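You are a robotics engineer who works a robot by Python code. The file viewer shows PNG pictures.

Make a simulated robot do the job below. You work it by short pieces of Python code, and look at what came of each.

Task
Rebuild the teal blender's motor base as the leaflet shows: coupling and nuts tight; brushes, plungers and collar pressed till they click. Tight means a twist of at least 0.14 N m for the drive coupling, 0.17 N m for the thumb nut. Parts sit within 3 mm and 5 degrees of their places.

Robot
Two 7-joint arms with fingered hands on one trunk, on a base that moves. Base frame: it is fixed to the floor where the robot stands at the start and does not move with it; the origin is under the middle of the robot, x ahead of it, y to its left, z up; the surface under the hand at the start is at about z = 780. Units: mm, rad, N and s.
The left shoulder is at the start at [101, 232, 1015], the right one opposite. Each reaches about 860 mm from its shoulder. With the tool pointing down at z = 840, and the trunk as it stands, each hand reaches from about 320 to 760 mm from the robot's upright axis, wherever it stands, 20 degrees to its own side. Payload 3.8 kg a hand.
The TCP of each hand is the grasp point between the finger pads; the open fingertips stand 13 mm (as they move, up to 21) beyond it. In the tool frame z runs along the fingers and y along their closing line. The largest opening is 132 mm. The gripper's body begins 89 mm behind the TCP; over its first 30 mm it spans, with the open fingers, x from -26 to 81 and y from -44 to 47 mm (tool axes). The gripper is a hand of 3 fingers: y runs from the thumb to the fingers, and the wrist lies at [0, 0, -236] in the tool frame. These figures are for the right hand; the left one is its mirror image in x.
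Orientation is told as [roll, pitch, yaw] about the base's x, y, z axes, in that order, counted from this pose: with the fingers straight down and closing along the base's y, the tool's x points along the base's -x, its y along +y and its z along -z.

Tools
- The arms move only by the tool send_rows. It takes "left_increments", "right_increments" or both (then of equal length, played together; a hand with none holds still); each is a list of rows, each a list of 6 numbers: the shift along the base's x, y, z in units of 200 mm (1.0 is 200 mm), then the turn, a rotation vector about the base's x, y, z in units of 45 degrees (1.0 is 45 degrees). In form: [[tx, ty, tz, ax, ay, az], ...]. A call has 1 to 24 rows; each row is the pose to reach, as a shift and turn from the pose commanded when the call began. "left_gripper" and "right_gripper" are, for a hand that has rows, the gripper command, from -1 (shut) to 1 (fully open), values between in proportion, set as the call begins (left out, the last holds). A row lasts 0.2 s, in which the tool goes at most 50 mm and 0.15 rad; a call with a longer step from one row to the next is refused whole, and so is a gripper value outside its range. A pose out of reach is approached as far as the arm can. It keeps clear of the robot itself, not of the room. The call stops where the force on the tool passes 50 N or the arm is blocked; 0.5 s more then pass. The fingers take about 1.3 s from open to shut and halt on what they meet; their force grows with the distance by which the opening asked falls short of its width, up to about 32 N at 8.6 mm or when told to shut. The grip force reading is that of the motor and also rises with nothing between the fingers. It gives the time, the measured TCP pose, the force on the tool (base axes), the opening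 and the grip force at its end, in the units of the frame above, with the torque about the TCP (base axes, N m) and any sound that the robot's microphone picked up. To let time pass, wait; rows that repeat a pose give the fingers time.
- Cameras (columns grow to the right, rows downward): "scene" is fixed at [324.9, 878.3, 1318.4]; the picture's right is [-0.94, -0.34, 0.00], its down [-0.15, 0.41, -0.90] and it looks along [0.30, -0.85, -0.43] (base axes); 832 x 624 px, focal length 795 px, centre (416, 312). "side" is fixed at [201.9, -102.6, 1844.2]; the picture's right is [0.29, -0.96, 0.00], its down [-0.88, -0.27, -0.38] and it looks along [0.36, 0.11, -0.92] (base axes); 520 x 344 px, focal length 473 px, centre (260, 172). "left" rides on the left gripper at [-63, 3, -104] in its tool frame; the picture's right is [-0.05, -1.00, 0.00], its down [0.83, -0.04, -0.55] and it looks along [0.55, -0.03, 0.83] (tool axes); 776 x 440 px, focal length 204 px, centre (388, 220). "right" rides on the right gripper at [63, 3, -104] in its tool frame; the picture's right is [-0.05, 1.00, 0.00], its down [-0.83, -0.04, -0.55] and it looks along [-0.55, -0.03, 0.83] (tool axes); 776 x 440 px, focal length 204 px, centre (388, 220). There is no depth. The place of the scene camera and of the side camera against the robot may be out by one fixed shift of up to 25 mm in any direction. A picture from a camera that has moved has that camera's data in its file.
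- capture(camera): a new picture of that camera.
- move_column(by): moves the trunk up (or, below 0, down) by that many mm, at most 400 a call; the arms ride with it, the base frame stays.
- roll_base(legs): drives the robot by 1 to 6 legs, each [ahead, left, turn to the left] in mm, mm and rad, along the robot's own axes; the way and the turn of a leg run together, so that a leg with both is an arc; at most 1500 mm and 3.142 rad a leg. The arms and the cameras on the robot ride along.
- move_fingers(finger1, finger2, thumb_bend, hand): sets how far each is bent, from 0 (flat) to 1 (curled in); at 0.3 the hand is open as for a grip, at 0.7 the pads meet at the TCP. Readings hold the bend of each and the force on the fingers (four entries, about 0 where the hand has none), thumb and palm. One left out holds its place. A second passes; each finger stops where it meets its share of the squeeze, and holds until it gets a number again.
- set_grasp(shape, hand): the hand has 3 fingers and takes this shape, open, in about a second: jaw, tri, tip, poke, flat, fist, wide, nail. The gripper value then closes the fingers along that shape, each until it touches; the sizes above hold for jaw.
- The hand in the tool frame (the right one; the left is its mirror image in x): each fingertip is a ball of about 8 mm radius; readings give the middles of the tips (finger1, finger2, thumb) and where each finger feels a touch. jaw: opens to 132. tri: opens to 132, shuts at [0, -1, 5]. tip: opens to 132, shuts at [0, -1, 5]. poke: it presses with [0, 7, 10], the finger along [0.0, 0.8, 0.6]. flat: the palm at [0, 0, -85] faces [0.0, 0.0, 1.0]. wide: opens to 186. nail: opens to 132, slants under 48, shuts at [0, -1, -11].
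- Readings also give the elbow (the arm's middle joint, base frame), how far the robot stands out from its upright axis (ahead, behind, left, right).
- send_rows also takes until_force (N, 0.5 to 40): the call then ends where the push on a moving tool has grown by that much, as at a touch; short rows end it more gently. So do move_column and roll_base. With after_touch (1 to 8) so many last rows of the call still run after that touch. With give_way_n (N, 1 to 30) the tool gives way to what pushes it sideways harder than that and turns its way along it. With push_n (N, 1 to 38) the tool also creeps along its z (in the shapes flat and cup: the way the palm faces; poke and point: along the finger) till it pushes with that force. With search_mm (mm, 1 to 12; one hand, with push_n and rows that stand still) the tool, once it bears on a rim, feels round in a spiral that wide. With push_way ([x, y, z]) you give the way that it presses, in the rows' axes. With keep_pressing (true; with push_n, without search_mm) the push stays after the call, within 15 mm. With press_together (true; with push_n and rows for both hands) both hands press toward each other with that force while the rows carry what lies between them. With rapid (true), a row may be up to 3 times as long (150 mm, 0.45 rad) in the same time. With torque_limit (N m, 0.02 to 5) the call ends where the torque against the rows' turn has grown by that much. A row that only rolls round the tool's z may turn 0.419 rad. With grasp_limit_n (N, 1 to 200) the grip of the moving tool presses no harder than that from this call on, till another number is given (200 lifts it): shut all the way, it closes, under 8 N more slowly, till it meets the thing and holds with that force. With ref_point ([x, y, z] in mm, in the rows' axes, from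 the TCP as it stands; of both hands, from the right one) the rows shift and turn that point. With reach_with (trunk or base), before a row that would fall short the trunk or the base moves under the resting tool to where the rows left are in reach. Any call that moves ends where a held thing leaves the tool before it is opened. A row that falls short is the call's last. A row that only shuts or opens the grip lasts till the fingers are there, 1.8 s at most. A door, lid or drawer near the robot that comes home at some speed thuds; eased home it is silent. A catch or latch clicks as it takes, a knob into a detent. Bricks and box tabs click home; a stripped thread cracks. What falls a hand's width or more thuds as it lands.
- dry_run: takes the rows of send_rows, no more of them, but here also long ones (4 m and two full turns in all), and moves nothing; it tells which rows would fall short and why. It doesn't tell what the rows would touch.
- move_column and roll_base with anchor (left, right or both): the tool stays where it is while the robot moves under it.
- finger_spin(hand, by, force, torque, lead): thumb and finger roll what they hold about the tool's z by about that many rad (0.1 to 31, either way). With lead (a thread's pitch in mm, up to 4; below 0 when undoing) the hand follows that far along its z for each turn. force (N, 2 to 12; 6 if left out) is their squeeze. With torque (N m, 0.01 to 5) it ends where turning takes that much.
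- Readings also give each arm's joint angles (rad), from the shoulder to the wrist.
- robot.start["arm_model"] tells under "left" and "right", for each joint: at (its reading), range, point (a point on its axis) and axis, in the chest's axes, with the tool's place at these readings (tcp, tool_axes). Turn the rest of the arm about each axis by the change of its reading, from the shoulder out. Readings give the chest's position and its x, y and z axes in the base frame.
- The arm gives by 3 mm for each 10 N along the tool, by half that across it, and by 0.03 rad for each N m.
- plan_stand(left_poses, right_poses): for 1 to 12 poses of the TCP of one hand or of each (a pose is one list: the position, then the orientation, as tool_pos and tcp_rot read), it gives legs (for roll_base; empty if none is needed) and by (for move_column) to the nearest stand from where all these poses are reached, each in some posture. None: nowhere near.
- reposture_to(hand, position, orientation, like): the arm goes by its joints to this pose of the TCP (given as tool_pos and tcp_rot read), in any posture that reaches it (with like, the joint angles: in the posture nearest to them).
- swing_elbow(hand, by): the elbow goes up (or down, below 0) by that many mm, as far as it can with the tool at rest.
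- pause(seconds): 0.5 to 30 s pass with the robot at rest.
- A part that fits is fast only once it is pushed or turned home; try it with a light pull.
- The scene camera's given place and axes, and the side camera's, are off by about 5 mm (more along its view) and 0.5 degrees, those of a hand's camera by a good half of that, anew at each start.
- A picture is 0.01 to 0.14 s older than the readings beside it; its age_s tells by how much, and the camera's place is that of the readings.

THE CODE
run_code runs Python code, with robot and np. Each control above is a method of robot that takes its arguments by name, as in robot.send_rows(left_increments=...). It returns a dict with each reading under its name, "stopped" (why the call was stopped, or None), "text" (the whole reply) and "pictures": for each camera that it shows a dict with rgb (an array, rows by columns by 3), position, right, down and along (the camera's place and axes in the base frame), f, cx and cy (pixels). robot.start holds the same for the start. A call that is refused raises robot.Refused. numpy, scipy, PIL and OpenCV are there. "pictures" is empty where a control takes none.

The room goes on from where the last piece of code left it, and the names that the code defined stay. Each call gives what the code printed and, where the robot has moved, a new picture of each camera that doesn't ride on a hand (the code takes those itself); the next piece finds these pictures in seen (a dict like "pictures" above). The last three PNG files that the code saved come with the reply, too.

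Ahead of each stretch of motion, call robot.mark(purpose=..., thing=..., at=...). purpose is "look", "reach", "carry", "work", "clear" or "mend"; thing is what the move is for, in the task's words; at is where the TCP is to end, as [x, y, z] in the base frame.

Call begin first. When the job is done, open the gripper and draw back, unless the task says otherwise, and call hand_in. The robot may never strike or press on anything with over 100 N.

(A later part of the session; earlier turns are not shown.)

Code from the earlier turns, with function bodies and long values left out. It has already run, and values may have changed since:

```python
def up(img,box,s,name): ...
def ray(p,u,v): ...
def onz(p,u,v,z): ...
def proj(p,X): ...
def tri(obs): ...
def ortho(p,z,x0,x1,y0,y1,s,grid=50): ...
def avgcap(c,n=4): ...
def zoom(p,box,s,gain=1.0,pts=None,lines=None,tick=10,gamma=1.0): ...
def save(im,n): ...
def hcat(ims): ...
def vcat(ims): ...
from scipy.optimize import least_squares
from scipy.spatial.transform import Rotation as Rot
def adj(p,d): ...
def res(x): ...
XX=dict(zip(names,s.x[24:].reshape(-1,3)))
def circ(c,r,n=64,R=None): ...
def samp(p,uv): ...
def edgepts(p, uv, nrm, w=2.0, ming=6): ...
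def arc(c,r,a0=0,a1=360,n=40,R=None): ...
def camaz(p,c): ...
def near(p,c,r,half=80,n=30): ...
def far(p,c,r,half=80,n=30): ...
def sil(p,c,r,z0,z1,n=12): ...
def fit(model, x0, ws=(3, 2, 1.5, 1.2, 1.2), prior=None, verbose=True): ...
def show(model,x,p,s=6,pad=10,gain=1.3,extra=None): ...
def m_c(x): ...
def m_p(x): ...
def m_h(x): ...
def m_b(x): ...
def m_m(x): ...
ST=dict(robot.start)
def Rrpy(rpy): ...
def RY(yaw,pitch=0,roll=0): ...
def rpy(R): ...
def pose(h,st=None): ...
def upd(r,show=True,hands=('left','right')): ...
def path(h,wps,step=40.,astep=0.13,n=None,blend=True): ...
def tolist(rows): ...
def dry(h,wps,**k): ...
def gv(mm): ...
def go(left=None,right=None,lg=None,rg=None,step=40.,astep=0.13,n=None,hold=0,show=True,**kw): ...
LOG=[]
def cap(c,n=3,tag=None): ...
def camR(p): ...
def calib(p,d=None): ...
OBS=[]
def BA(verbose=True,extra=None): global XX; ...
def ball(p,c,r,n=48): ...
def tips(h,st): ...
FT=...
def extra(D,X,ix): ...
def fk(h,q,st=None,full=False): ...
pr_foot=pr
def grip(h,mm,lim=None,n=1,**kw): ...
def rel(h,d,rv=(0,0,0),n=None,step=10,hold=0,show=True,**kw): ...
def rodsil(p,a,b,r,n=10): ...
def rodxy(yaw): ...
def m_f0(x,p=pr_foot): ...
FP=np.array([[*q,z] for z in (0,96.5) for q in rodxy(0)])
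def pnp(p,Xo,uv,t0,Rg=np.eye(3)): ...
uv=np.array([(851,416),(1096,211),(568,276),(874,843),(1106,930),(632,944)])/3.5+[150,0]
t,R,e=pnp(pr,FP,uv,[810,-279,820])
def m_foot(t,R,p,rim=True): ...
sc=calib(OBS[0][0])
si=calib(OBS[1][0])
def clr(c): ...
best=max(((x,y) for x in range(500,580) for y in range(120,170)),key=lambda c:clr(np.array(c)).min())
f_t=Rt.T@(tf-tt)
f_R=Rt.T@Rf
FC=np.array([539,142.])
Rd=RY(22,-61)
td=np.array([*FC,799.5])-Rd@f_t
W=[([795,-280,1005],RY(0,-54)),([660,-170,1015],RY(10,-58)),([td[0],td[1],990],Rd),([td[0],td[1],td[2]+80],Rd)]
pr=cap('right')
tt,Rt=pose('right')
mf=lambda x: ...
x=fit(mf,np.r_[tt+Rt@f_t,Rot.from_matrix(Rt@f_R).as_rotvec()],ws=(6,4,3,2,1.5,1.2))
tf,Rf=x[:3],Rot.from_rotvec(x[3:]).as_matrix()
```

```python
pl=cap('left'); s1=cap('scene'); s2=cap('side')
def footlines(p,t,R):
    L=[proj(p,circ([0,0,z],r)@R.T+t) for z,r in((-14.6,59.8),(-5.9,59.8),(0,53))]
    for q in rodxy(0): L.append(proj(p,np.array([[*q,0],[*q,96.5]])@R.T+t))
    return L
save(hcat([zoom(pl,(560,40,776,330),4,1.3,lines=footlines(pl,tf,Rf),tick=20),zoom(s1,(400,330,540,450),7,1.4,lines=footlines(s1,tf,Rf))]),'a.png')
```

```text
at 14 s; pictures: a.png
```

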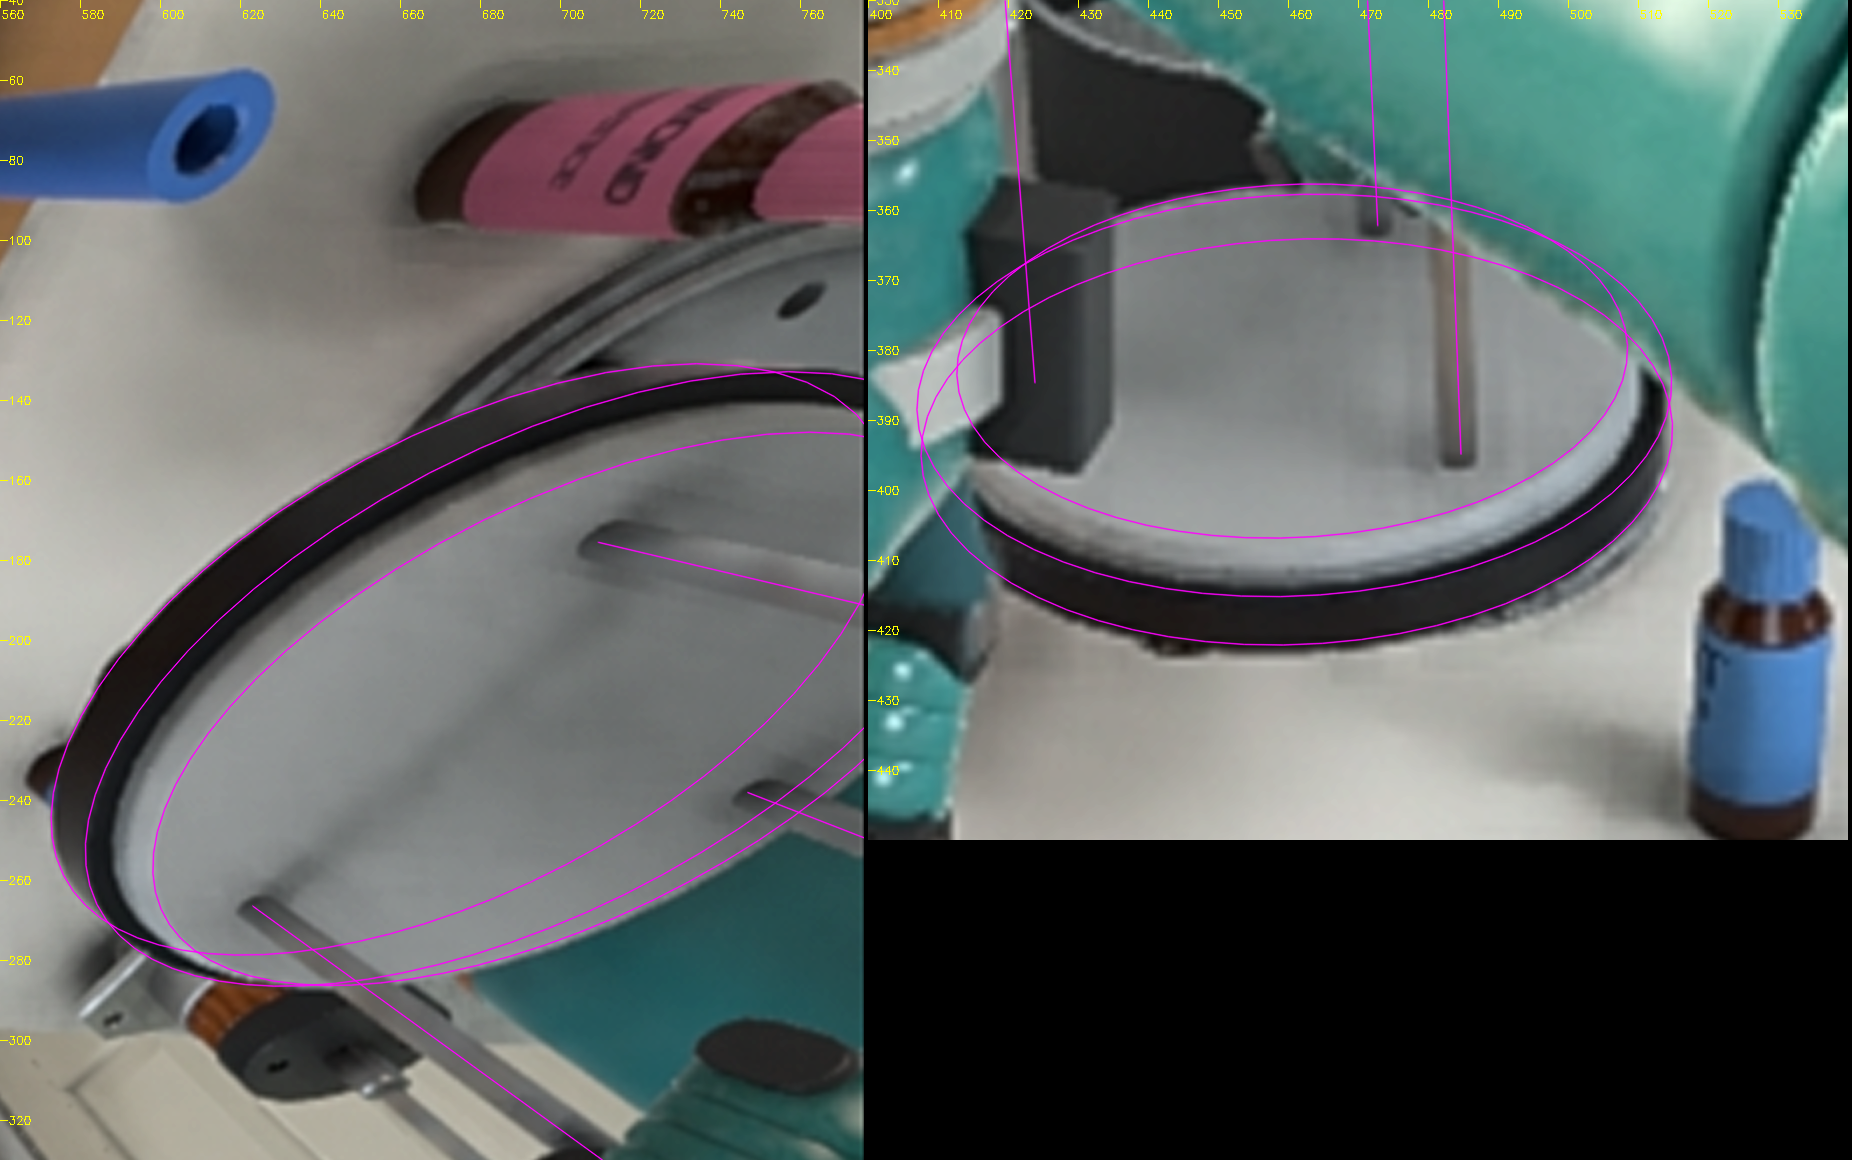

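```python
ax=np.array([-np.sin(np.radians(23)),np.cos(np.radians(23)),0])
r=rel('right',[0,0.3,-68],-3.3*ax,step=17)
r=rel('right',[0,0,-18],step=3,until_force=5)
pr=cap('right'); tt,Rt=pose('right')
x=fit(mf,np.r_[FC,799.5,0,0,np.radians(25.8)],ws=(6,4,3,2,1.5,1.2)); tf,Rf=x[:3],Rot.from_rotvec(x[3:]).as_matrix()
print(np.degrees(Rot.from_matrix(Rf).as_euler('xyz')))
save(zoom(pr,(0,0,776,440),2.2,1.2,tick=50,lines=[proj(pr,C) for p,C in mf(x)]),'a.png')
```

```text
t 15.7 stopped: None
   right_touch [[12.3, 42.7, -16.9], [-10.4, 42.3, -28.7], [0.2, -34.3, -17.9]]
   right joints allow a turn about the tool's z of [4.014, -3.84]
   right [540.1, 137.6, 877.1] [ -0.34 -64.29  22.57] F [0.0, 0.2, -3.1] M [0.01, -0.02, -0.02] gap 50.9 gf 32.2 ff [11.9, 20.3, 0.0, 0.1, 34.1, 0.0]
t 17.4 stopped: stopped in row 6 (right hand): the force on the tool changed by as much as was asked; the commanded pose now lies on the row's line, as far along as the tool got
   right_touch [[11.6, 41.6, -17.7], [-9.7, 41.5, -28.0], [-0.1, -34.4, -17.4]]
   right joints allow a turn about the tool's z of [3.84, -4.014]
   stopped in row 6 (right hand) the force on the tool changed by as much as was asked; the commanded pose now lies on the row's line, as far along as the tool got
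   right [539.3, 137.2, 867.3] [ -0.34 -64.23  22.46] F [-0.9, -1.3, -1.0] M [0.0, 0.05, 0.02] gap 50.3 gf 32.2 ff [11.9, 19.7, 0.0, 0.0, 34.5, 0.1]
fit [540.28 142.3  800.87  -0.01   0.     0.46] medres 0.16
[-0.31  0.35 26.55]
at 17 s; pictures: scene, side, a.png
```

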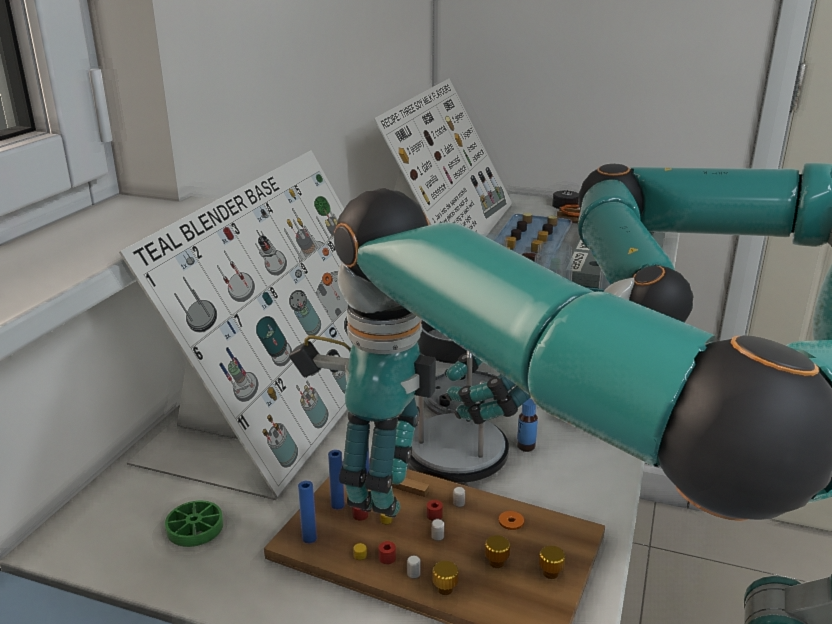

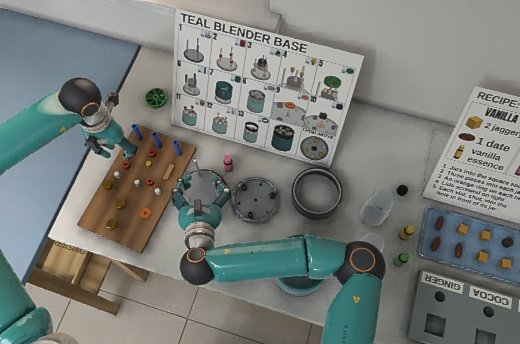

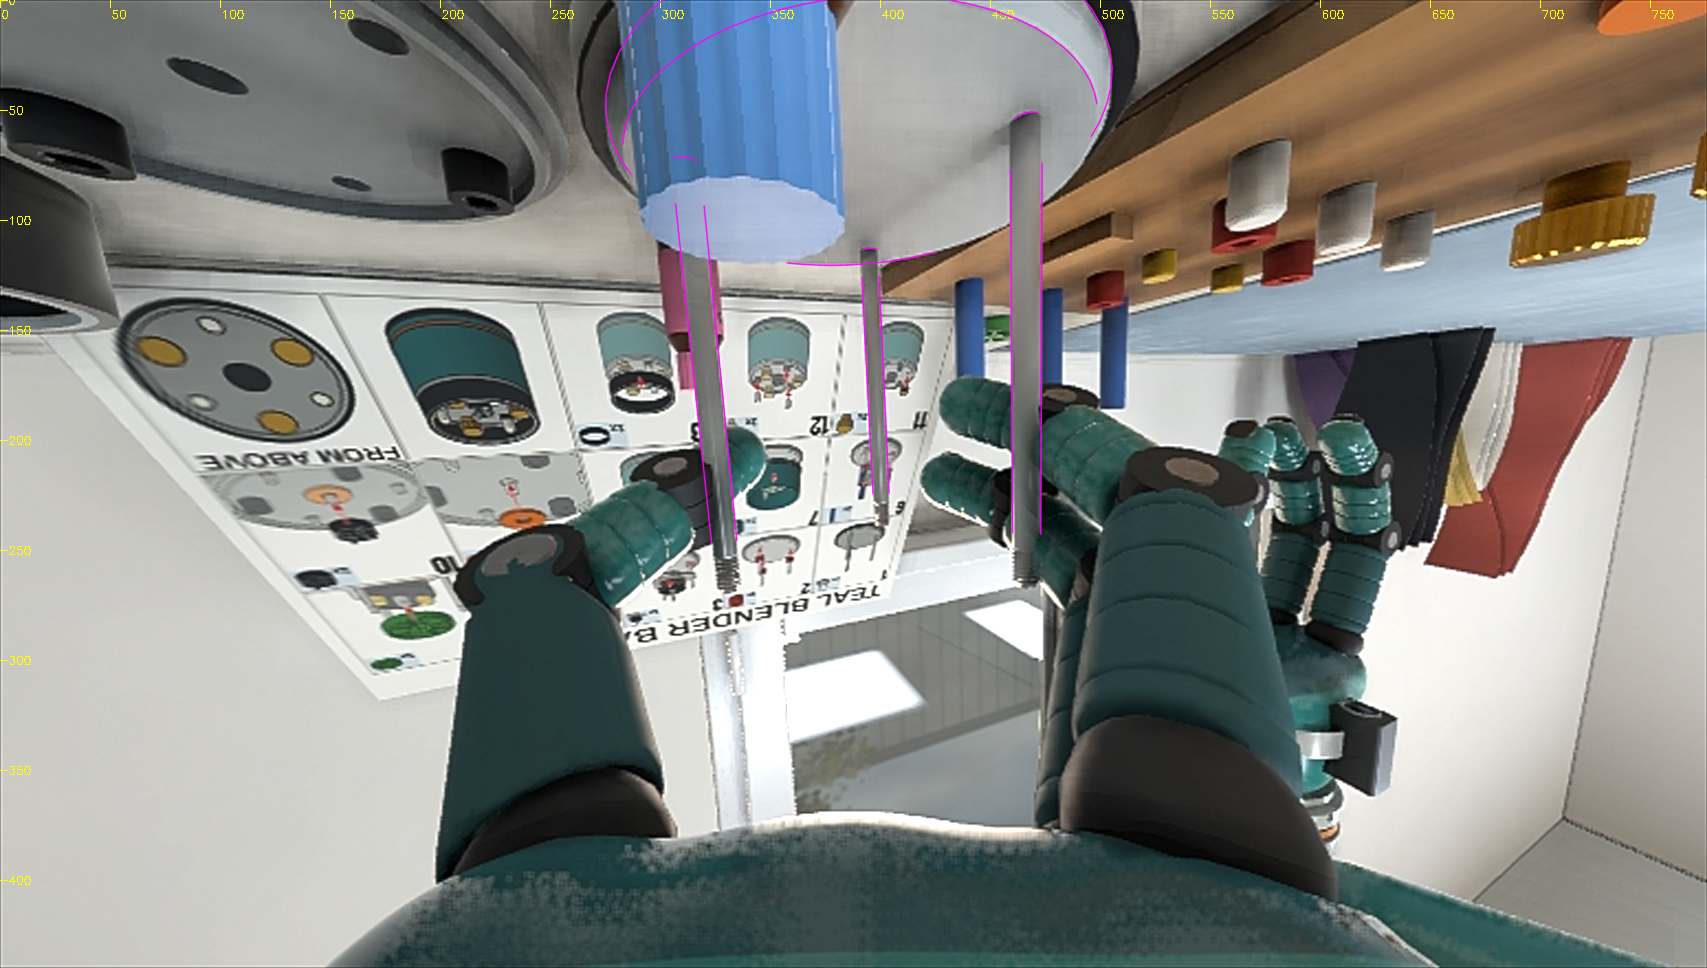

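```python
MOUNT={}
for p,h,T,uv in FT:
    q=calib(p); t,R=pose(h,p['st']); MOUNT[h]=(R.T@(q['position']-t),R.T@camR(q))
def toolpose(p):
    m,Rm=MOUNT[p['cam']]; R=camR(p)@Rm.T; return p['position']-R@m,R
robot.mark(purpose='clear',thing='foot plate with the tie rods',at=[396,13,960])
r=grip('right',104)
pl=cap('left'); tl,Rl=toolpose(pl); print(tl,np.degrees(rpy(Rl)),ST['left_tool_pos'],onz(pl,389.7,165.6,806.5))
def coff(r): return ((r+8)-np.sqrt((r+8)**2-144))/2
def relgo(h,cur,tgt):
    # target for go(): same change as from the true pose cur to tgt
    p,R=pose(h); return (p+tgt[0]-cur[0], tgt[1]@cur[1].T@R)
Rg=RY(8); tg=np.array([*onz(pl,389.7,165.6,806.5)[:2],807.8])-Rg@np.array([0,coff(7.2),0])
print(tg)
robot.mark(purpose='reach',thing='red spacer',at=[float(v) for v in tg])
w=relgo('left',(tl,Rl),(tg,Rg))
r=go(right=[([532,134,960],RY(22,-58)),([440,50,985],RY(19,-15)),([396,13,965],RY(17,0))],left=[(w[0]+[0,0,45],w[1]),(w[0]+[0,0,18],w[1])],rg=72)
pl=cap('left'); pr=cap('right')
save(zoom(pl,(280,60,520,280),6,1.4),'a.png')
save(zoom(pr,(0,0,776,440),2.2,1.2,tick=50),'b.png')
```

```text
t 18.9 stopped: None
   left_mean force [0.18, 0.17, 0.07]
   right_mean force [0.02, -0.57, -0.72]
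   right joints allow a turn about the tool's z of [3.84, -4.014]
   right [539.4, 137.3, 867.4] [ -0.4  -64.34  22.46] F [-0.2, 0.5, 0.4] M [-0.01, -0.02, 0.0] gap 102.2 gf 0.0 ff [0.0, 0.0, 0.0, 0.0, 0.0, 0.1]
   tips [[11.8, 59.0, 4.9], [-12.4, 60.4, 4.8], [0.2, -60.9, 4.1]] [0.39, 0.38, 0.39]
[545.33 341.97 880.1 ] [-0.13 -0.01  0.12] [545.3, 342.0, 880.0] [546.54 341.05 806.5 ]
[546.95 338.15 807.8 ]
t 21.7 stopped: None
   left joints allow a turn about the tool's z of [2.094, -3.84]
   right joints allow a turn about the tool's z of [3.491, -2.793]
   left [546.2, 337.5, 827.3] [-0.06  0.11  7.79] F [-1.1, -0.8, -0.6] M [0.0, 0.01, -0.01] gap 27.8 gf 0.1 ff [0.1, 0.1, 0.0, 0.0, 0.0, 0.0]
   right [395.6, 13.9, 963.2] [ 0.   -0.23 16.67] F [0.8, -0.1, -0.1] M [0.01, 0.01, 0.03] gap 72.4 gf 0.0 ff [0.1, 0.0, 0.0, 0.0, 0.0, 0.0]
at 22 s; pictures: scene, side, a.png, b.png
```

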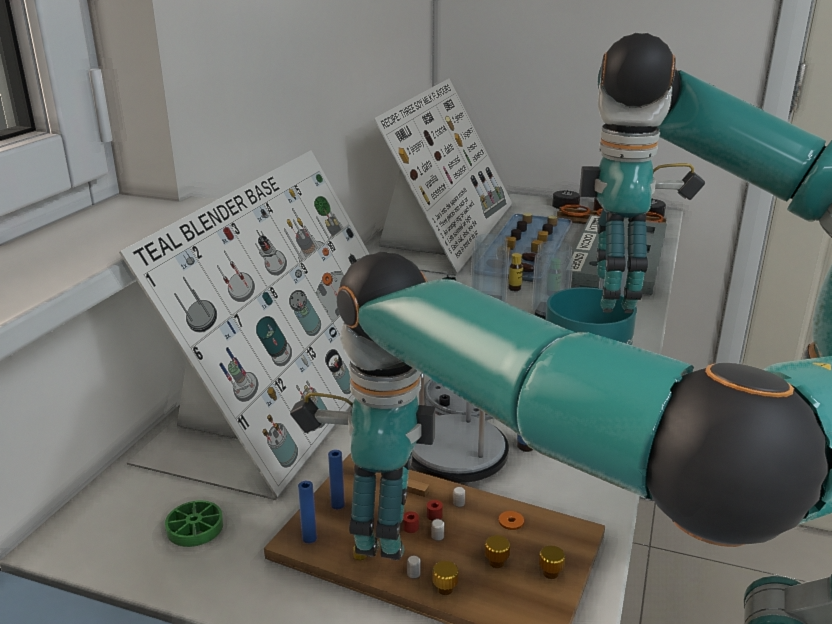

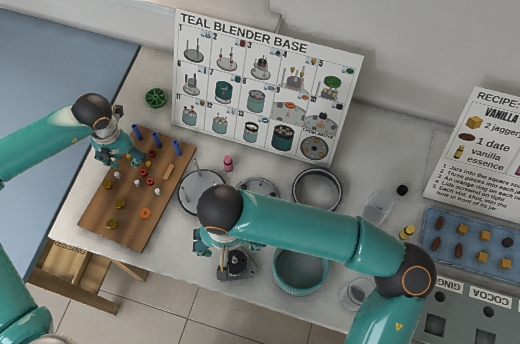

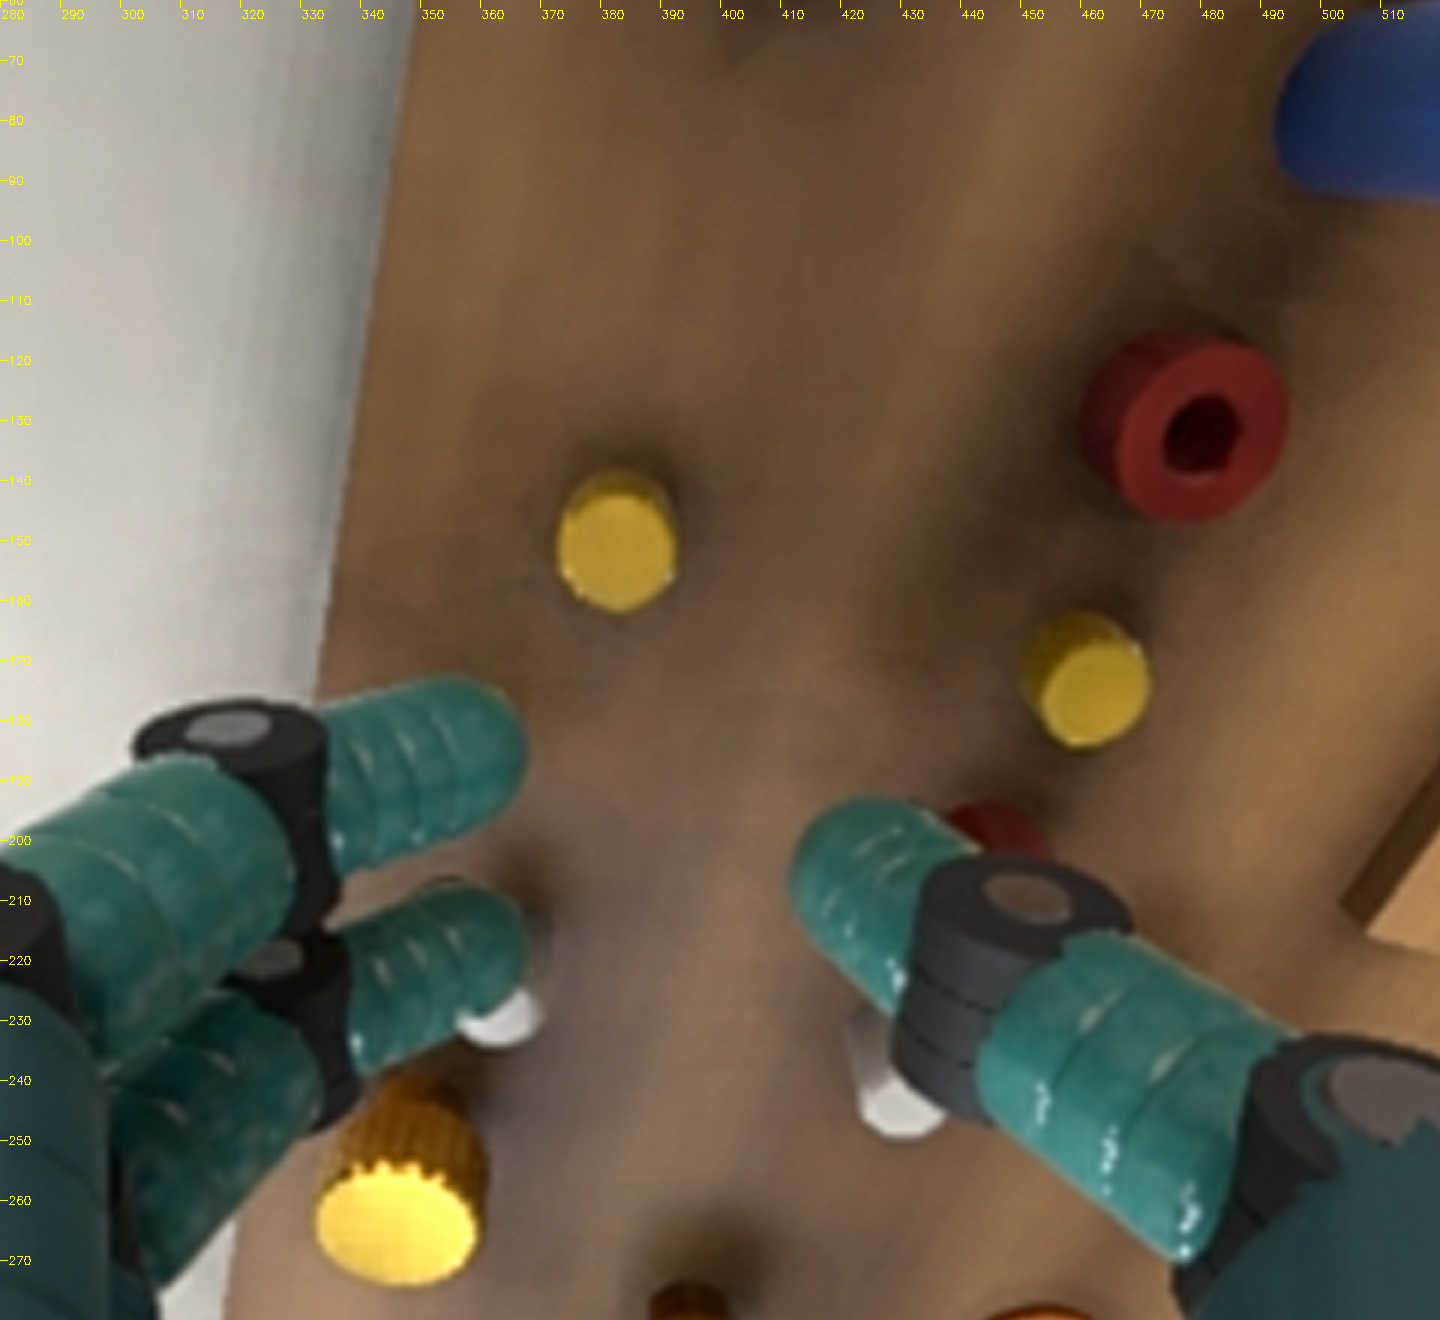

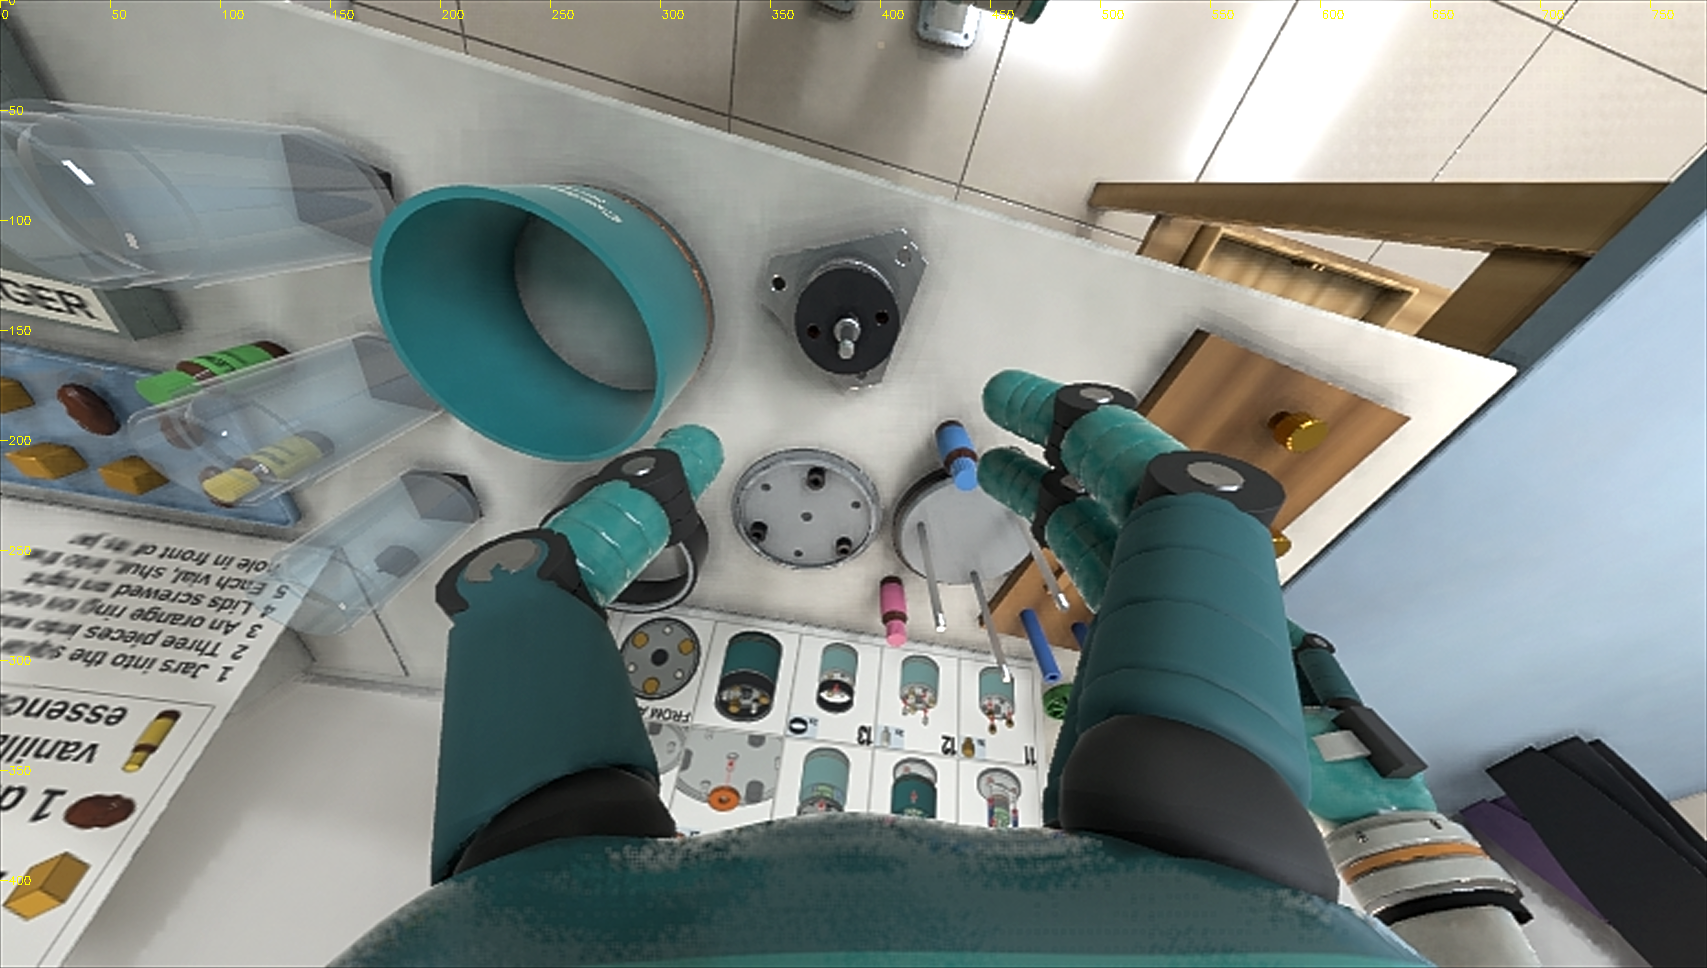

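```python
s1=cap('scene'); s2=cap('side')
prev=[p for p in LOG if p['cam']=='left'][-2]
save(hcat([zoom(calib(prev),(330,60,560,300),4,1.4,tick=20),zoom(pl,(330,60,560,300),4,1.4,tick=20)]),'a.png')
save(hcat([zoom(s1,(330,440,520,600),6,1.4),zoom(s2,(100,120,200,230),7,1.3)]),'b.png')
print(ST['text'])
```

```text
time_s: 21.7
left_tool_pos: [546.2, 337.5, 827.3]
left_tcp_rot: [-0.001, 0.002, 0.136]
left_wrist_force: [-1.1, -0.8, -0.6]
left_moment: [0.0, 0.01, -0.01]
left_finger_gap: 27.8
left_grip_force: 0.1
left_shape: tip
left_bend: [0.62, 0.62, 0.62]
left_finger forces: [0.1, 0.1, 0.0, 0.0, 0.0, 0.0]
left_fingertips: [[-12.3, 21.1, 5.2], [11.9, 21.6, 5.0], [0.1, -21.6, 4.2]]
left_joint angles: [2.11, 1.506, -1.475, 1.672, -1.356, 1.51, -0.806]
left_elbow: [289.8, 490.5, 1075.1]
right_tool_pos: [395.6, 13.9, 963.2]
right_tcp_rot: [0.0, -0.004, 0.291]
right_wrist_force: [0.8, -0.1, -0.1]
right_moment: [0.01, 0.01, 0.03]
right_finger_gap: 72.4
right_grip_force: 0.0
right_shape: jaw
right_bend: [0.49, 0.48, 0.48]
right_finger forces: [0.1, 0.0, 0.0, 0.0, 0.0, 0.0]
right_fingertips: [[11.8, 43.0, 5.2], [-12.1, 44.7, 5.4], [0.4, -45.3, 4.1]]
right_joint angles: [2.417, 0.759, -1.133, 1.831, 1.983, -1.772, -0.18]
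right_elbow: [402.5, -277.8, 1129.6]
left joints allow a turn about the tool's z of: [2.094, -3.84]
right joints allow a turn about the tool's z of: [3.491, -2.793]
trunk travel left (down, up): [-302.0, 180.0]
robot x, y, heading: [-0.7, 3.0, 0.005]
stands out: [634.0, 289.0, 563.0, 335.0]
chest position: [55.6, 0.2, 1002.5]
chest axes: [[0.8433, 0.0, -0.5374], [0.0, 1.0, 0.0], [0.5374, 0.0, 0.8433]]
at 22 s; pictures: a.png, b.png
```

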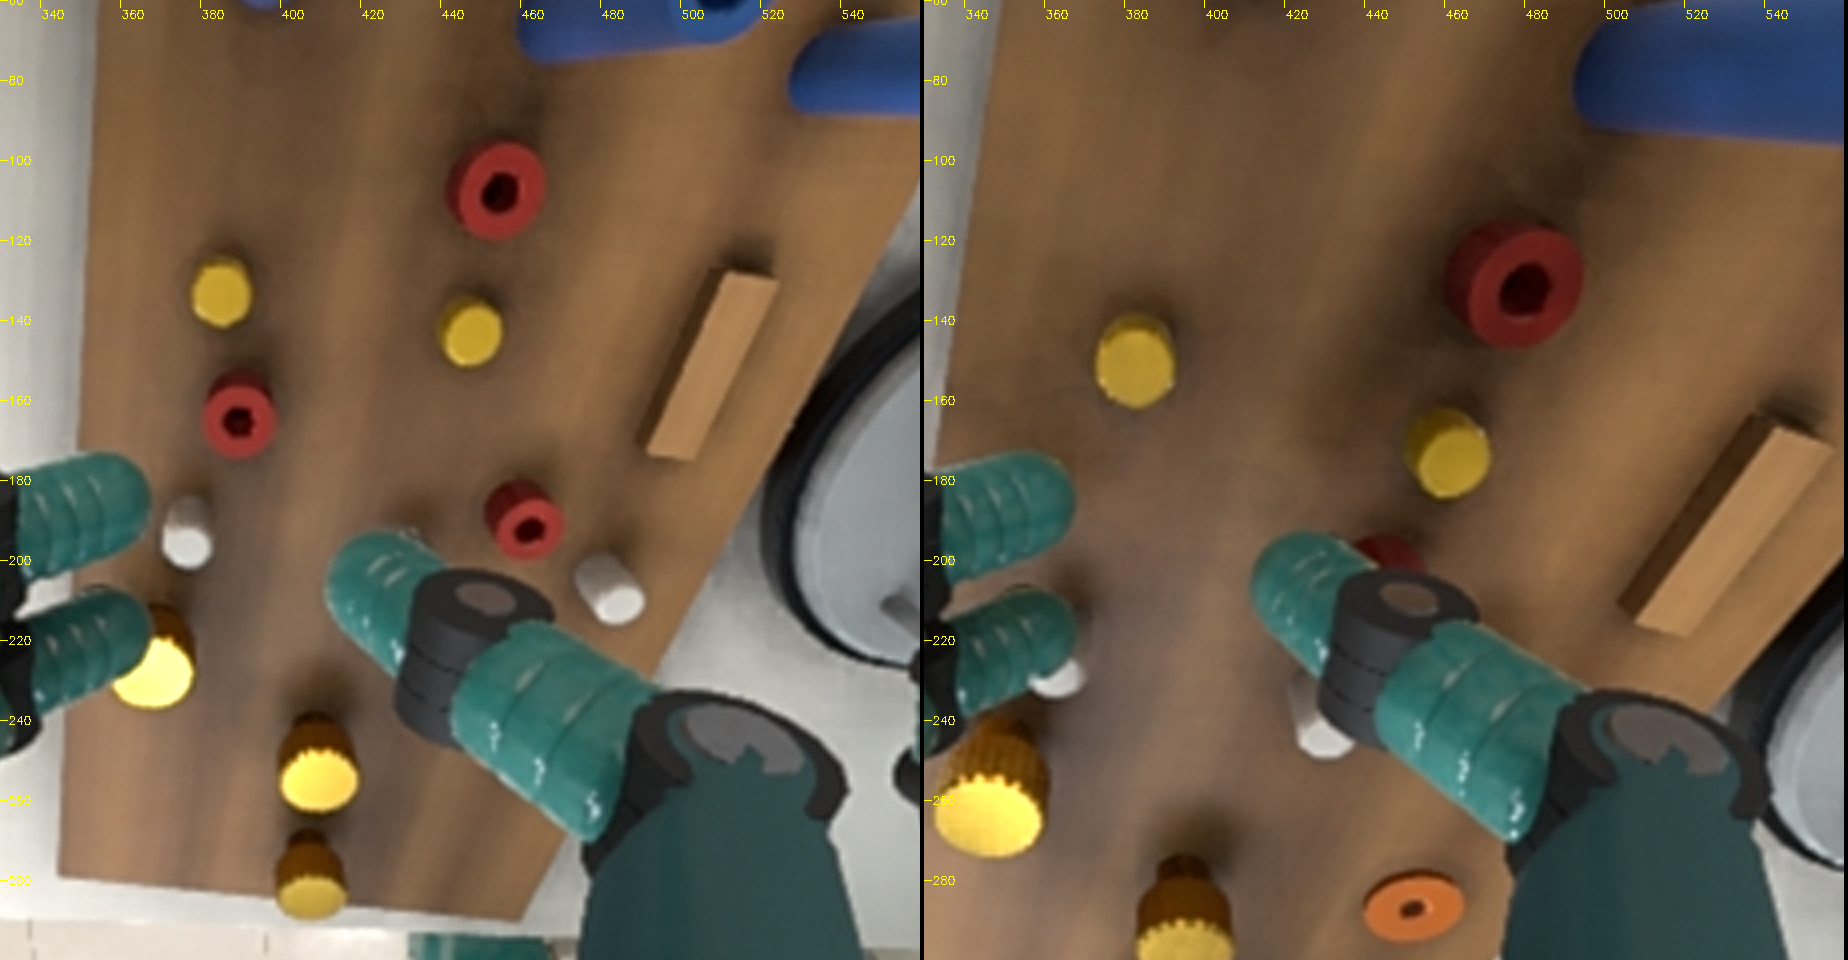

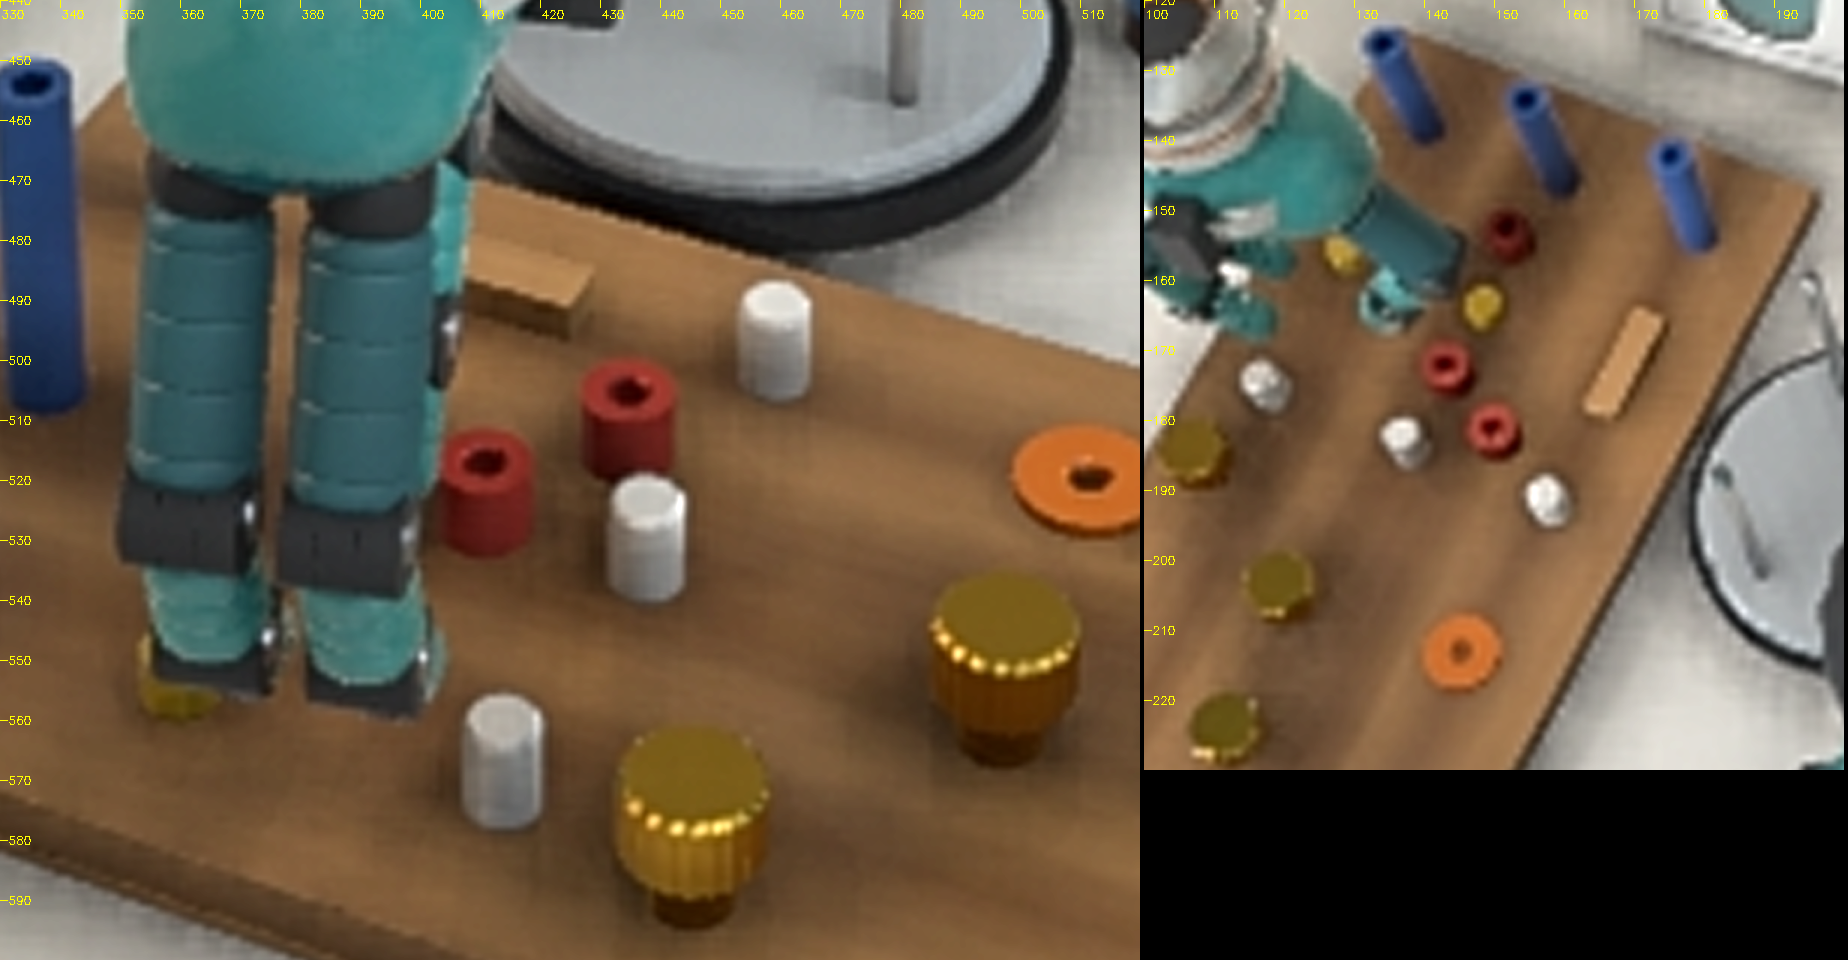

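```python
X,e=tri([(s1,410.9,516.8),(s2,143.1,172.0)]); print(X,e, onz(s1,410.9,516.8,806.5), onz(s2,143.1,172.0,806.5))
print(tri([(s1,434.7,505.2),(s2,149.7,181)]),XX['r2'])
def intool(p,u,v,xpl):
    t,R=toolpose(p); o,d=ray(p,u,v); o=R.T@(o-t); d=R.T@d; return o+d*(xpl-o[0])/d[0]
print('gap 27.8',[intool(pl,*a) for a in ((451,209.5,-10),(517,245,-11.5),(318,181,-21),(263,213,-23))])
print('gap 72',[intool(pr,*a) for a in ((290.5,212.5,10),(231,252,11.5),(497,179,21),(552.5,216,23))])
print('gap 102',[intool(pr_foot,*a) for a in ((264,212.5,10),(216.5,258,11.5),(524.5,180.5,21),(569,220.5,23))])
q=calib(OBS[3][0]); print('gap 132',[intool(q,*a) for a in ((249,213,10),(234,254,11.5),(534.5,180,21),(559,217.5,23))])
```

```text
[540.51 294.43 806.97] [array([-0.3, -0.1]), array([-0.1,  0.2])] [540.33 294.01 806.5 ] [541.02 294.67 806.5 ]
(array([523.59, 270.35, 807.16]), [array([-0.2, -0. ]), array([-0.1,  0.1])]) [523.83 269.81 806.53]
gap 27.8 [array([-10.  , -31.  , -16.15]), array([-11.5 , -49.54, -44.67]), array([-21.  ,  36.13, -12.74]), array([-23.  ,  45.12, -46.4 ])]
gap 72 [array([ 10.  , -47.93, -18.27]), array([ 11.5 , -58.3 , -47.91]), array([ 21.  ,  52.19, -16.02]), array([ 23. ,  53.8, -50.8])]
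gap 102 [array([ 10.  , -62.18, -16.93]), array([ 11.5 , -61.77, -50.89]), array([ 21.  ,  62.89, -19.25]), array([ 23.  ,  56.85, -53.61])]
gap 132 [array([ 10.  , -70.17, -16.65]), array([ 11.5 , -56.34, -49.11]), array([ 21.  ,  67.25, -19.3 ]), array([ 23.  ,  55.12, -51.79])]
at 22 s; pictures: none, as the robot has not moved
```

```python
YT=[8,21.4,44.5,60,74]
def fing(y):
    dip=(np.interp(y,YT,[24,34,50,62,69]),np.interp(y,YT,[-11,-14,-17,-18,-18])); pip=(np.interp(y,YT,[41,47,56,59,57]),np.interp(y,YT,[-42,-45,-49,-52,-51]))
    K=np.array([(y,5,8),(*dip,9.3),(*pip,11.3),(34,-92,12)]); t=np.linspace(0,3,31)
    return np.stack([np.interp(t,range(4),K[:,k]) for k in range(3)],-1)
def handsph(yf,yt):
    F=fing(yf);T=fing(yt)
    return np.vstack([np.c_[np.full(len(F),s),F] for s in(12,-12)]+[np.c_[np.zeros(len(T)),-T[:,0],T[:,1:]]])
def clear(t,R,yf,yt,obs):
    Sx=handsph(yf,yt); W=Sx[:,:3]@R.T+t; out={}
    for k,(c,r) in obs.items():
        dh=np.linalg.norm(W[:,:2]-c[:2],axis=1)-r; dv=W[:,2]-c[2]
        d=np.where((dh>0)&(dv>0),np.hypot(dh,dv),np.maximum(dh,dv))-Sx[:,3]; out[k]=round(float(d.min()),1)
    return dict(sorted(out.items(),key=lambda kv:kv[1])[:3])
XX['r3n']=np.array([540.5,294.3,806.5])
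RAD=dict(r1=7.3,r2=7.3,r3n=7.3,y1=5.8,y2=5.8,w1=5.5,w2=5.5,w3=5.5,n1=11,n2=11,n3=11,b1=6,b2=6,b3=6,w=12)
def trayobs(skip): return {k:(XX[k],r) for k,r in RAD.items() if k!=skip}
for yaw in (0,8,16,24):
    Rg=RY(yaw); tg=np.array([*XX['r3n'][:2],807.8])-Rg@np.array([0,2.9,0])
    print(yaw,clear(tg,Rg,21.4,21.4,trayobs('r3n')),clear(tg,Rg,12.4,12.4,trayobs('r3n')))
tl,Rl=toolpose(pl); print(tl,np.degrees(rpy(Rl)))
print(onz(pl,480.3,132,806.5),XX['r1'],onz(pl,382.7,152,803),XX['y2'],onz(pl,461.7,176,803),XX['y1'])
```

```text
0 {'r2': 1.3, 'w2': 9.4, 'y1': 11.6} {'r2': 1.6, 'w2': 4.9, 'y1': 5.0}
8 {'r2': 4.8, 'w2': 6.4, 'y1': 14.4} {'w2': 3.2, 'r2': 4.4, 'y1': 7.1}
16 {'w2': 3.3, 'r2': 8.1, 'y1': 15.3} {'w2': 1.5, 'r2': 7.2, 'y1': 9.2}
24 {'w2': 0.3, 'r2': 11.4, 'y1': 12.3} {'w2': -0.6, 'r2': 9.8, 'y1': 9.8}
[546.27 339.95 824.67] [-0.    0.06  7.79]
[594.46 296.28 806.5 ] [594.62 293.42 806.54] [572.32 348.96 803.  ] [572.46 346.77 803.  ] [566.49 295.11 803.  ] [567.19 292.12 803.03]
at 22 s; pictures: none, as the robot has not moved
```

```python
ZT=793.0
def visible(p,C,margin=1.5):
    c=p['cam']; ok=np.ones(len(C),bool)
    if c not in('left','right'): return ok
    m,Rm=MOUNT[c]; Cc=(C-p['position'])@camR(p); Ct=Cc@Rm.T+m
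    ft=np.array(p['st'][c+'_fingertips']); S=[]
    for i in range(3):
        F=fing(abs(ft[i,1])); S.append(np.c_[np.full(len(F),round(ft[i,0]/12)*12.),F[:,0]*(1 if i<2 else -1),F[:,1:]])
    S=np.vstack(S); d=Ct-m; L=np.linalg.norm(d,axis=1); d=d/L[:,None]
    v=S[None,:,:3]-m; s=np.clip((v*d[:,None,:]).sum(-1),0,L[:,None]); dist=np.linalg.norm(v-s[...,None]*d[:,None,:],axis=-1)-S[None,:,3]
    uv=proj(p,C)
    return (dist.min(1)>margin)&(uv[:,1]<362)&(Cc[:,2]>5)
def fit(model,x0,ws=(3,2,1.5,1.2,1.2),prior=None,verbose=True,mask=None,ret=False):
    x=np.array(x0,float)
    for w in ws:
        E=[]
        for p,C in model(x):
            uv=proj(p,C); t=np.gradient(uv,axis=0); n=np.stack([t[:,1],-t[:,0]],-1); n/=np.linalg.norm(n,axis=1)[:,None]+1e-9
            e,wt=edgepts(p,uv,n,w)
            H,W=p['rgb'].shape[:2]; wt=wt*((uv[:,0]>2)&(uv[:,0]<W-2)&(uv[:,1]>2)&(uv[:,1]<H-2))
            if 'cam' in p: wt=wt*visible(p,C)
            if mask is not None: wt=wt*mask(p,C,uv)
            E.append((e,n,wt))
        def rs(x):
            r=[((proj(p,C)-e)*n).sum(1)*wt for (p,C),(e,n,wt) in zip(model(x),E)]
            r.append((x-np.array(x0))*(0.01 if prior is None else 0.3/np.array(prior)))
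            return np.concatenate(r)
        s=least_squares(rs,x,loss='cauchy',f_scale=0.3); x=s.x
    nz=s.fun[:-len(x)]; nz=nz[nz!=0]
    if verbose: print('fit',x,'n',len(nz),'medres %.2f'%np.median(np.abs(nz)) if len(nz) else '')
    return x
def cyl(p,c,r,z0,z1,hole=None,topnear=False,n=16):
    o=[far(p,[c[0],c[1],z1],r,75,n),near(p,[c[0],c[1],z0],r,70,n)]+sil(p,c,r,z0+1,z1-1,6)
    if topnear: o.append(near(p,[c[0],c[1],z1],r,75,n))
    if hole: o.append(arc([c[0],c[1],z1],hole,0,345,n))
    return o
def lines(model,x,p=None):
    o=[]
    for q,C in model(x):
        if p is None or q['cam']==p['cam']:
            v=visible(q,C); uv=proj(q,C)
            idx=np.split(np.arange(len(C)),np.where(np.diff(v.astype(int))!=0)[0]+1)
            o+=[uv[i] for i in idx if v[i[0]] and len(i)>1]
    return o
p0=calib(OBS[4][0])
def m_t(x):
    o=[]
    for q in (adj(pl,np.r_[x[:3],0,0,0]),adj(p0,np.r_[x[3:6],0,0,0])):
        for k in ('r1','r2'): o+=[(q,C) for C in cyl(q,XX[k],x[6],ZT,XX[k][2],x[7],True)]
        for k in ('y1','y2'): o+=[(q,C) for C in cyl(q,XX[k],x[8],ZT,XX[k][2])]
        for k in ('w1','w2','w3'): o+=[(q,C) for C in cyl(q,XX[k],x[9],ZT,XX[k][2])]
        for k in ('b1','b2','b3'): o+=[(q,C) for C in cyl(q,XX[k],x[10],ZT,XX[k][2],x[11],True)]
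        for k in ('n1','n2','n3'): o+=[(q,far(q,XX[k],x[12],75,16))]
        o+=[(q,C) for C in cyl(q,XX['w'],x[13],ZT,XX['w'][2])]
    return o
x=fit(m_t,[0,-2.7,0,0,0,0,7.3,3.3,5.6,5.3,6.2,3.3,11,12])
q=adj(pl,np.r_[x[:3],0,0,0]); print(toolpose(q)[0])
M=m_t(x); L=[proj(p,C) for p,C in M[:len(M)//2]]
save(zoom(q,(300,0,700,330),4,1.5,lines=L,tick=0),'a.png')
```

```text
fit [ 0.68 -2.    1.21  0.03  0.56 -1.08  7.95  3.47  5.98  5.37  6.93  3.72 10.58 12.52] n 1054 medres 0.20
[546.95 337.95 825.88]
at 22 s; pictures: a.png
```

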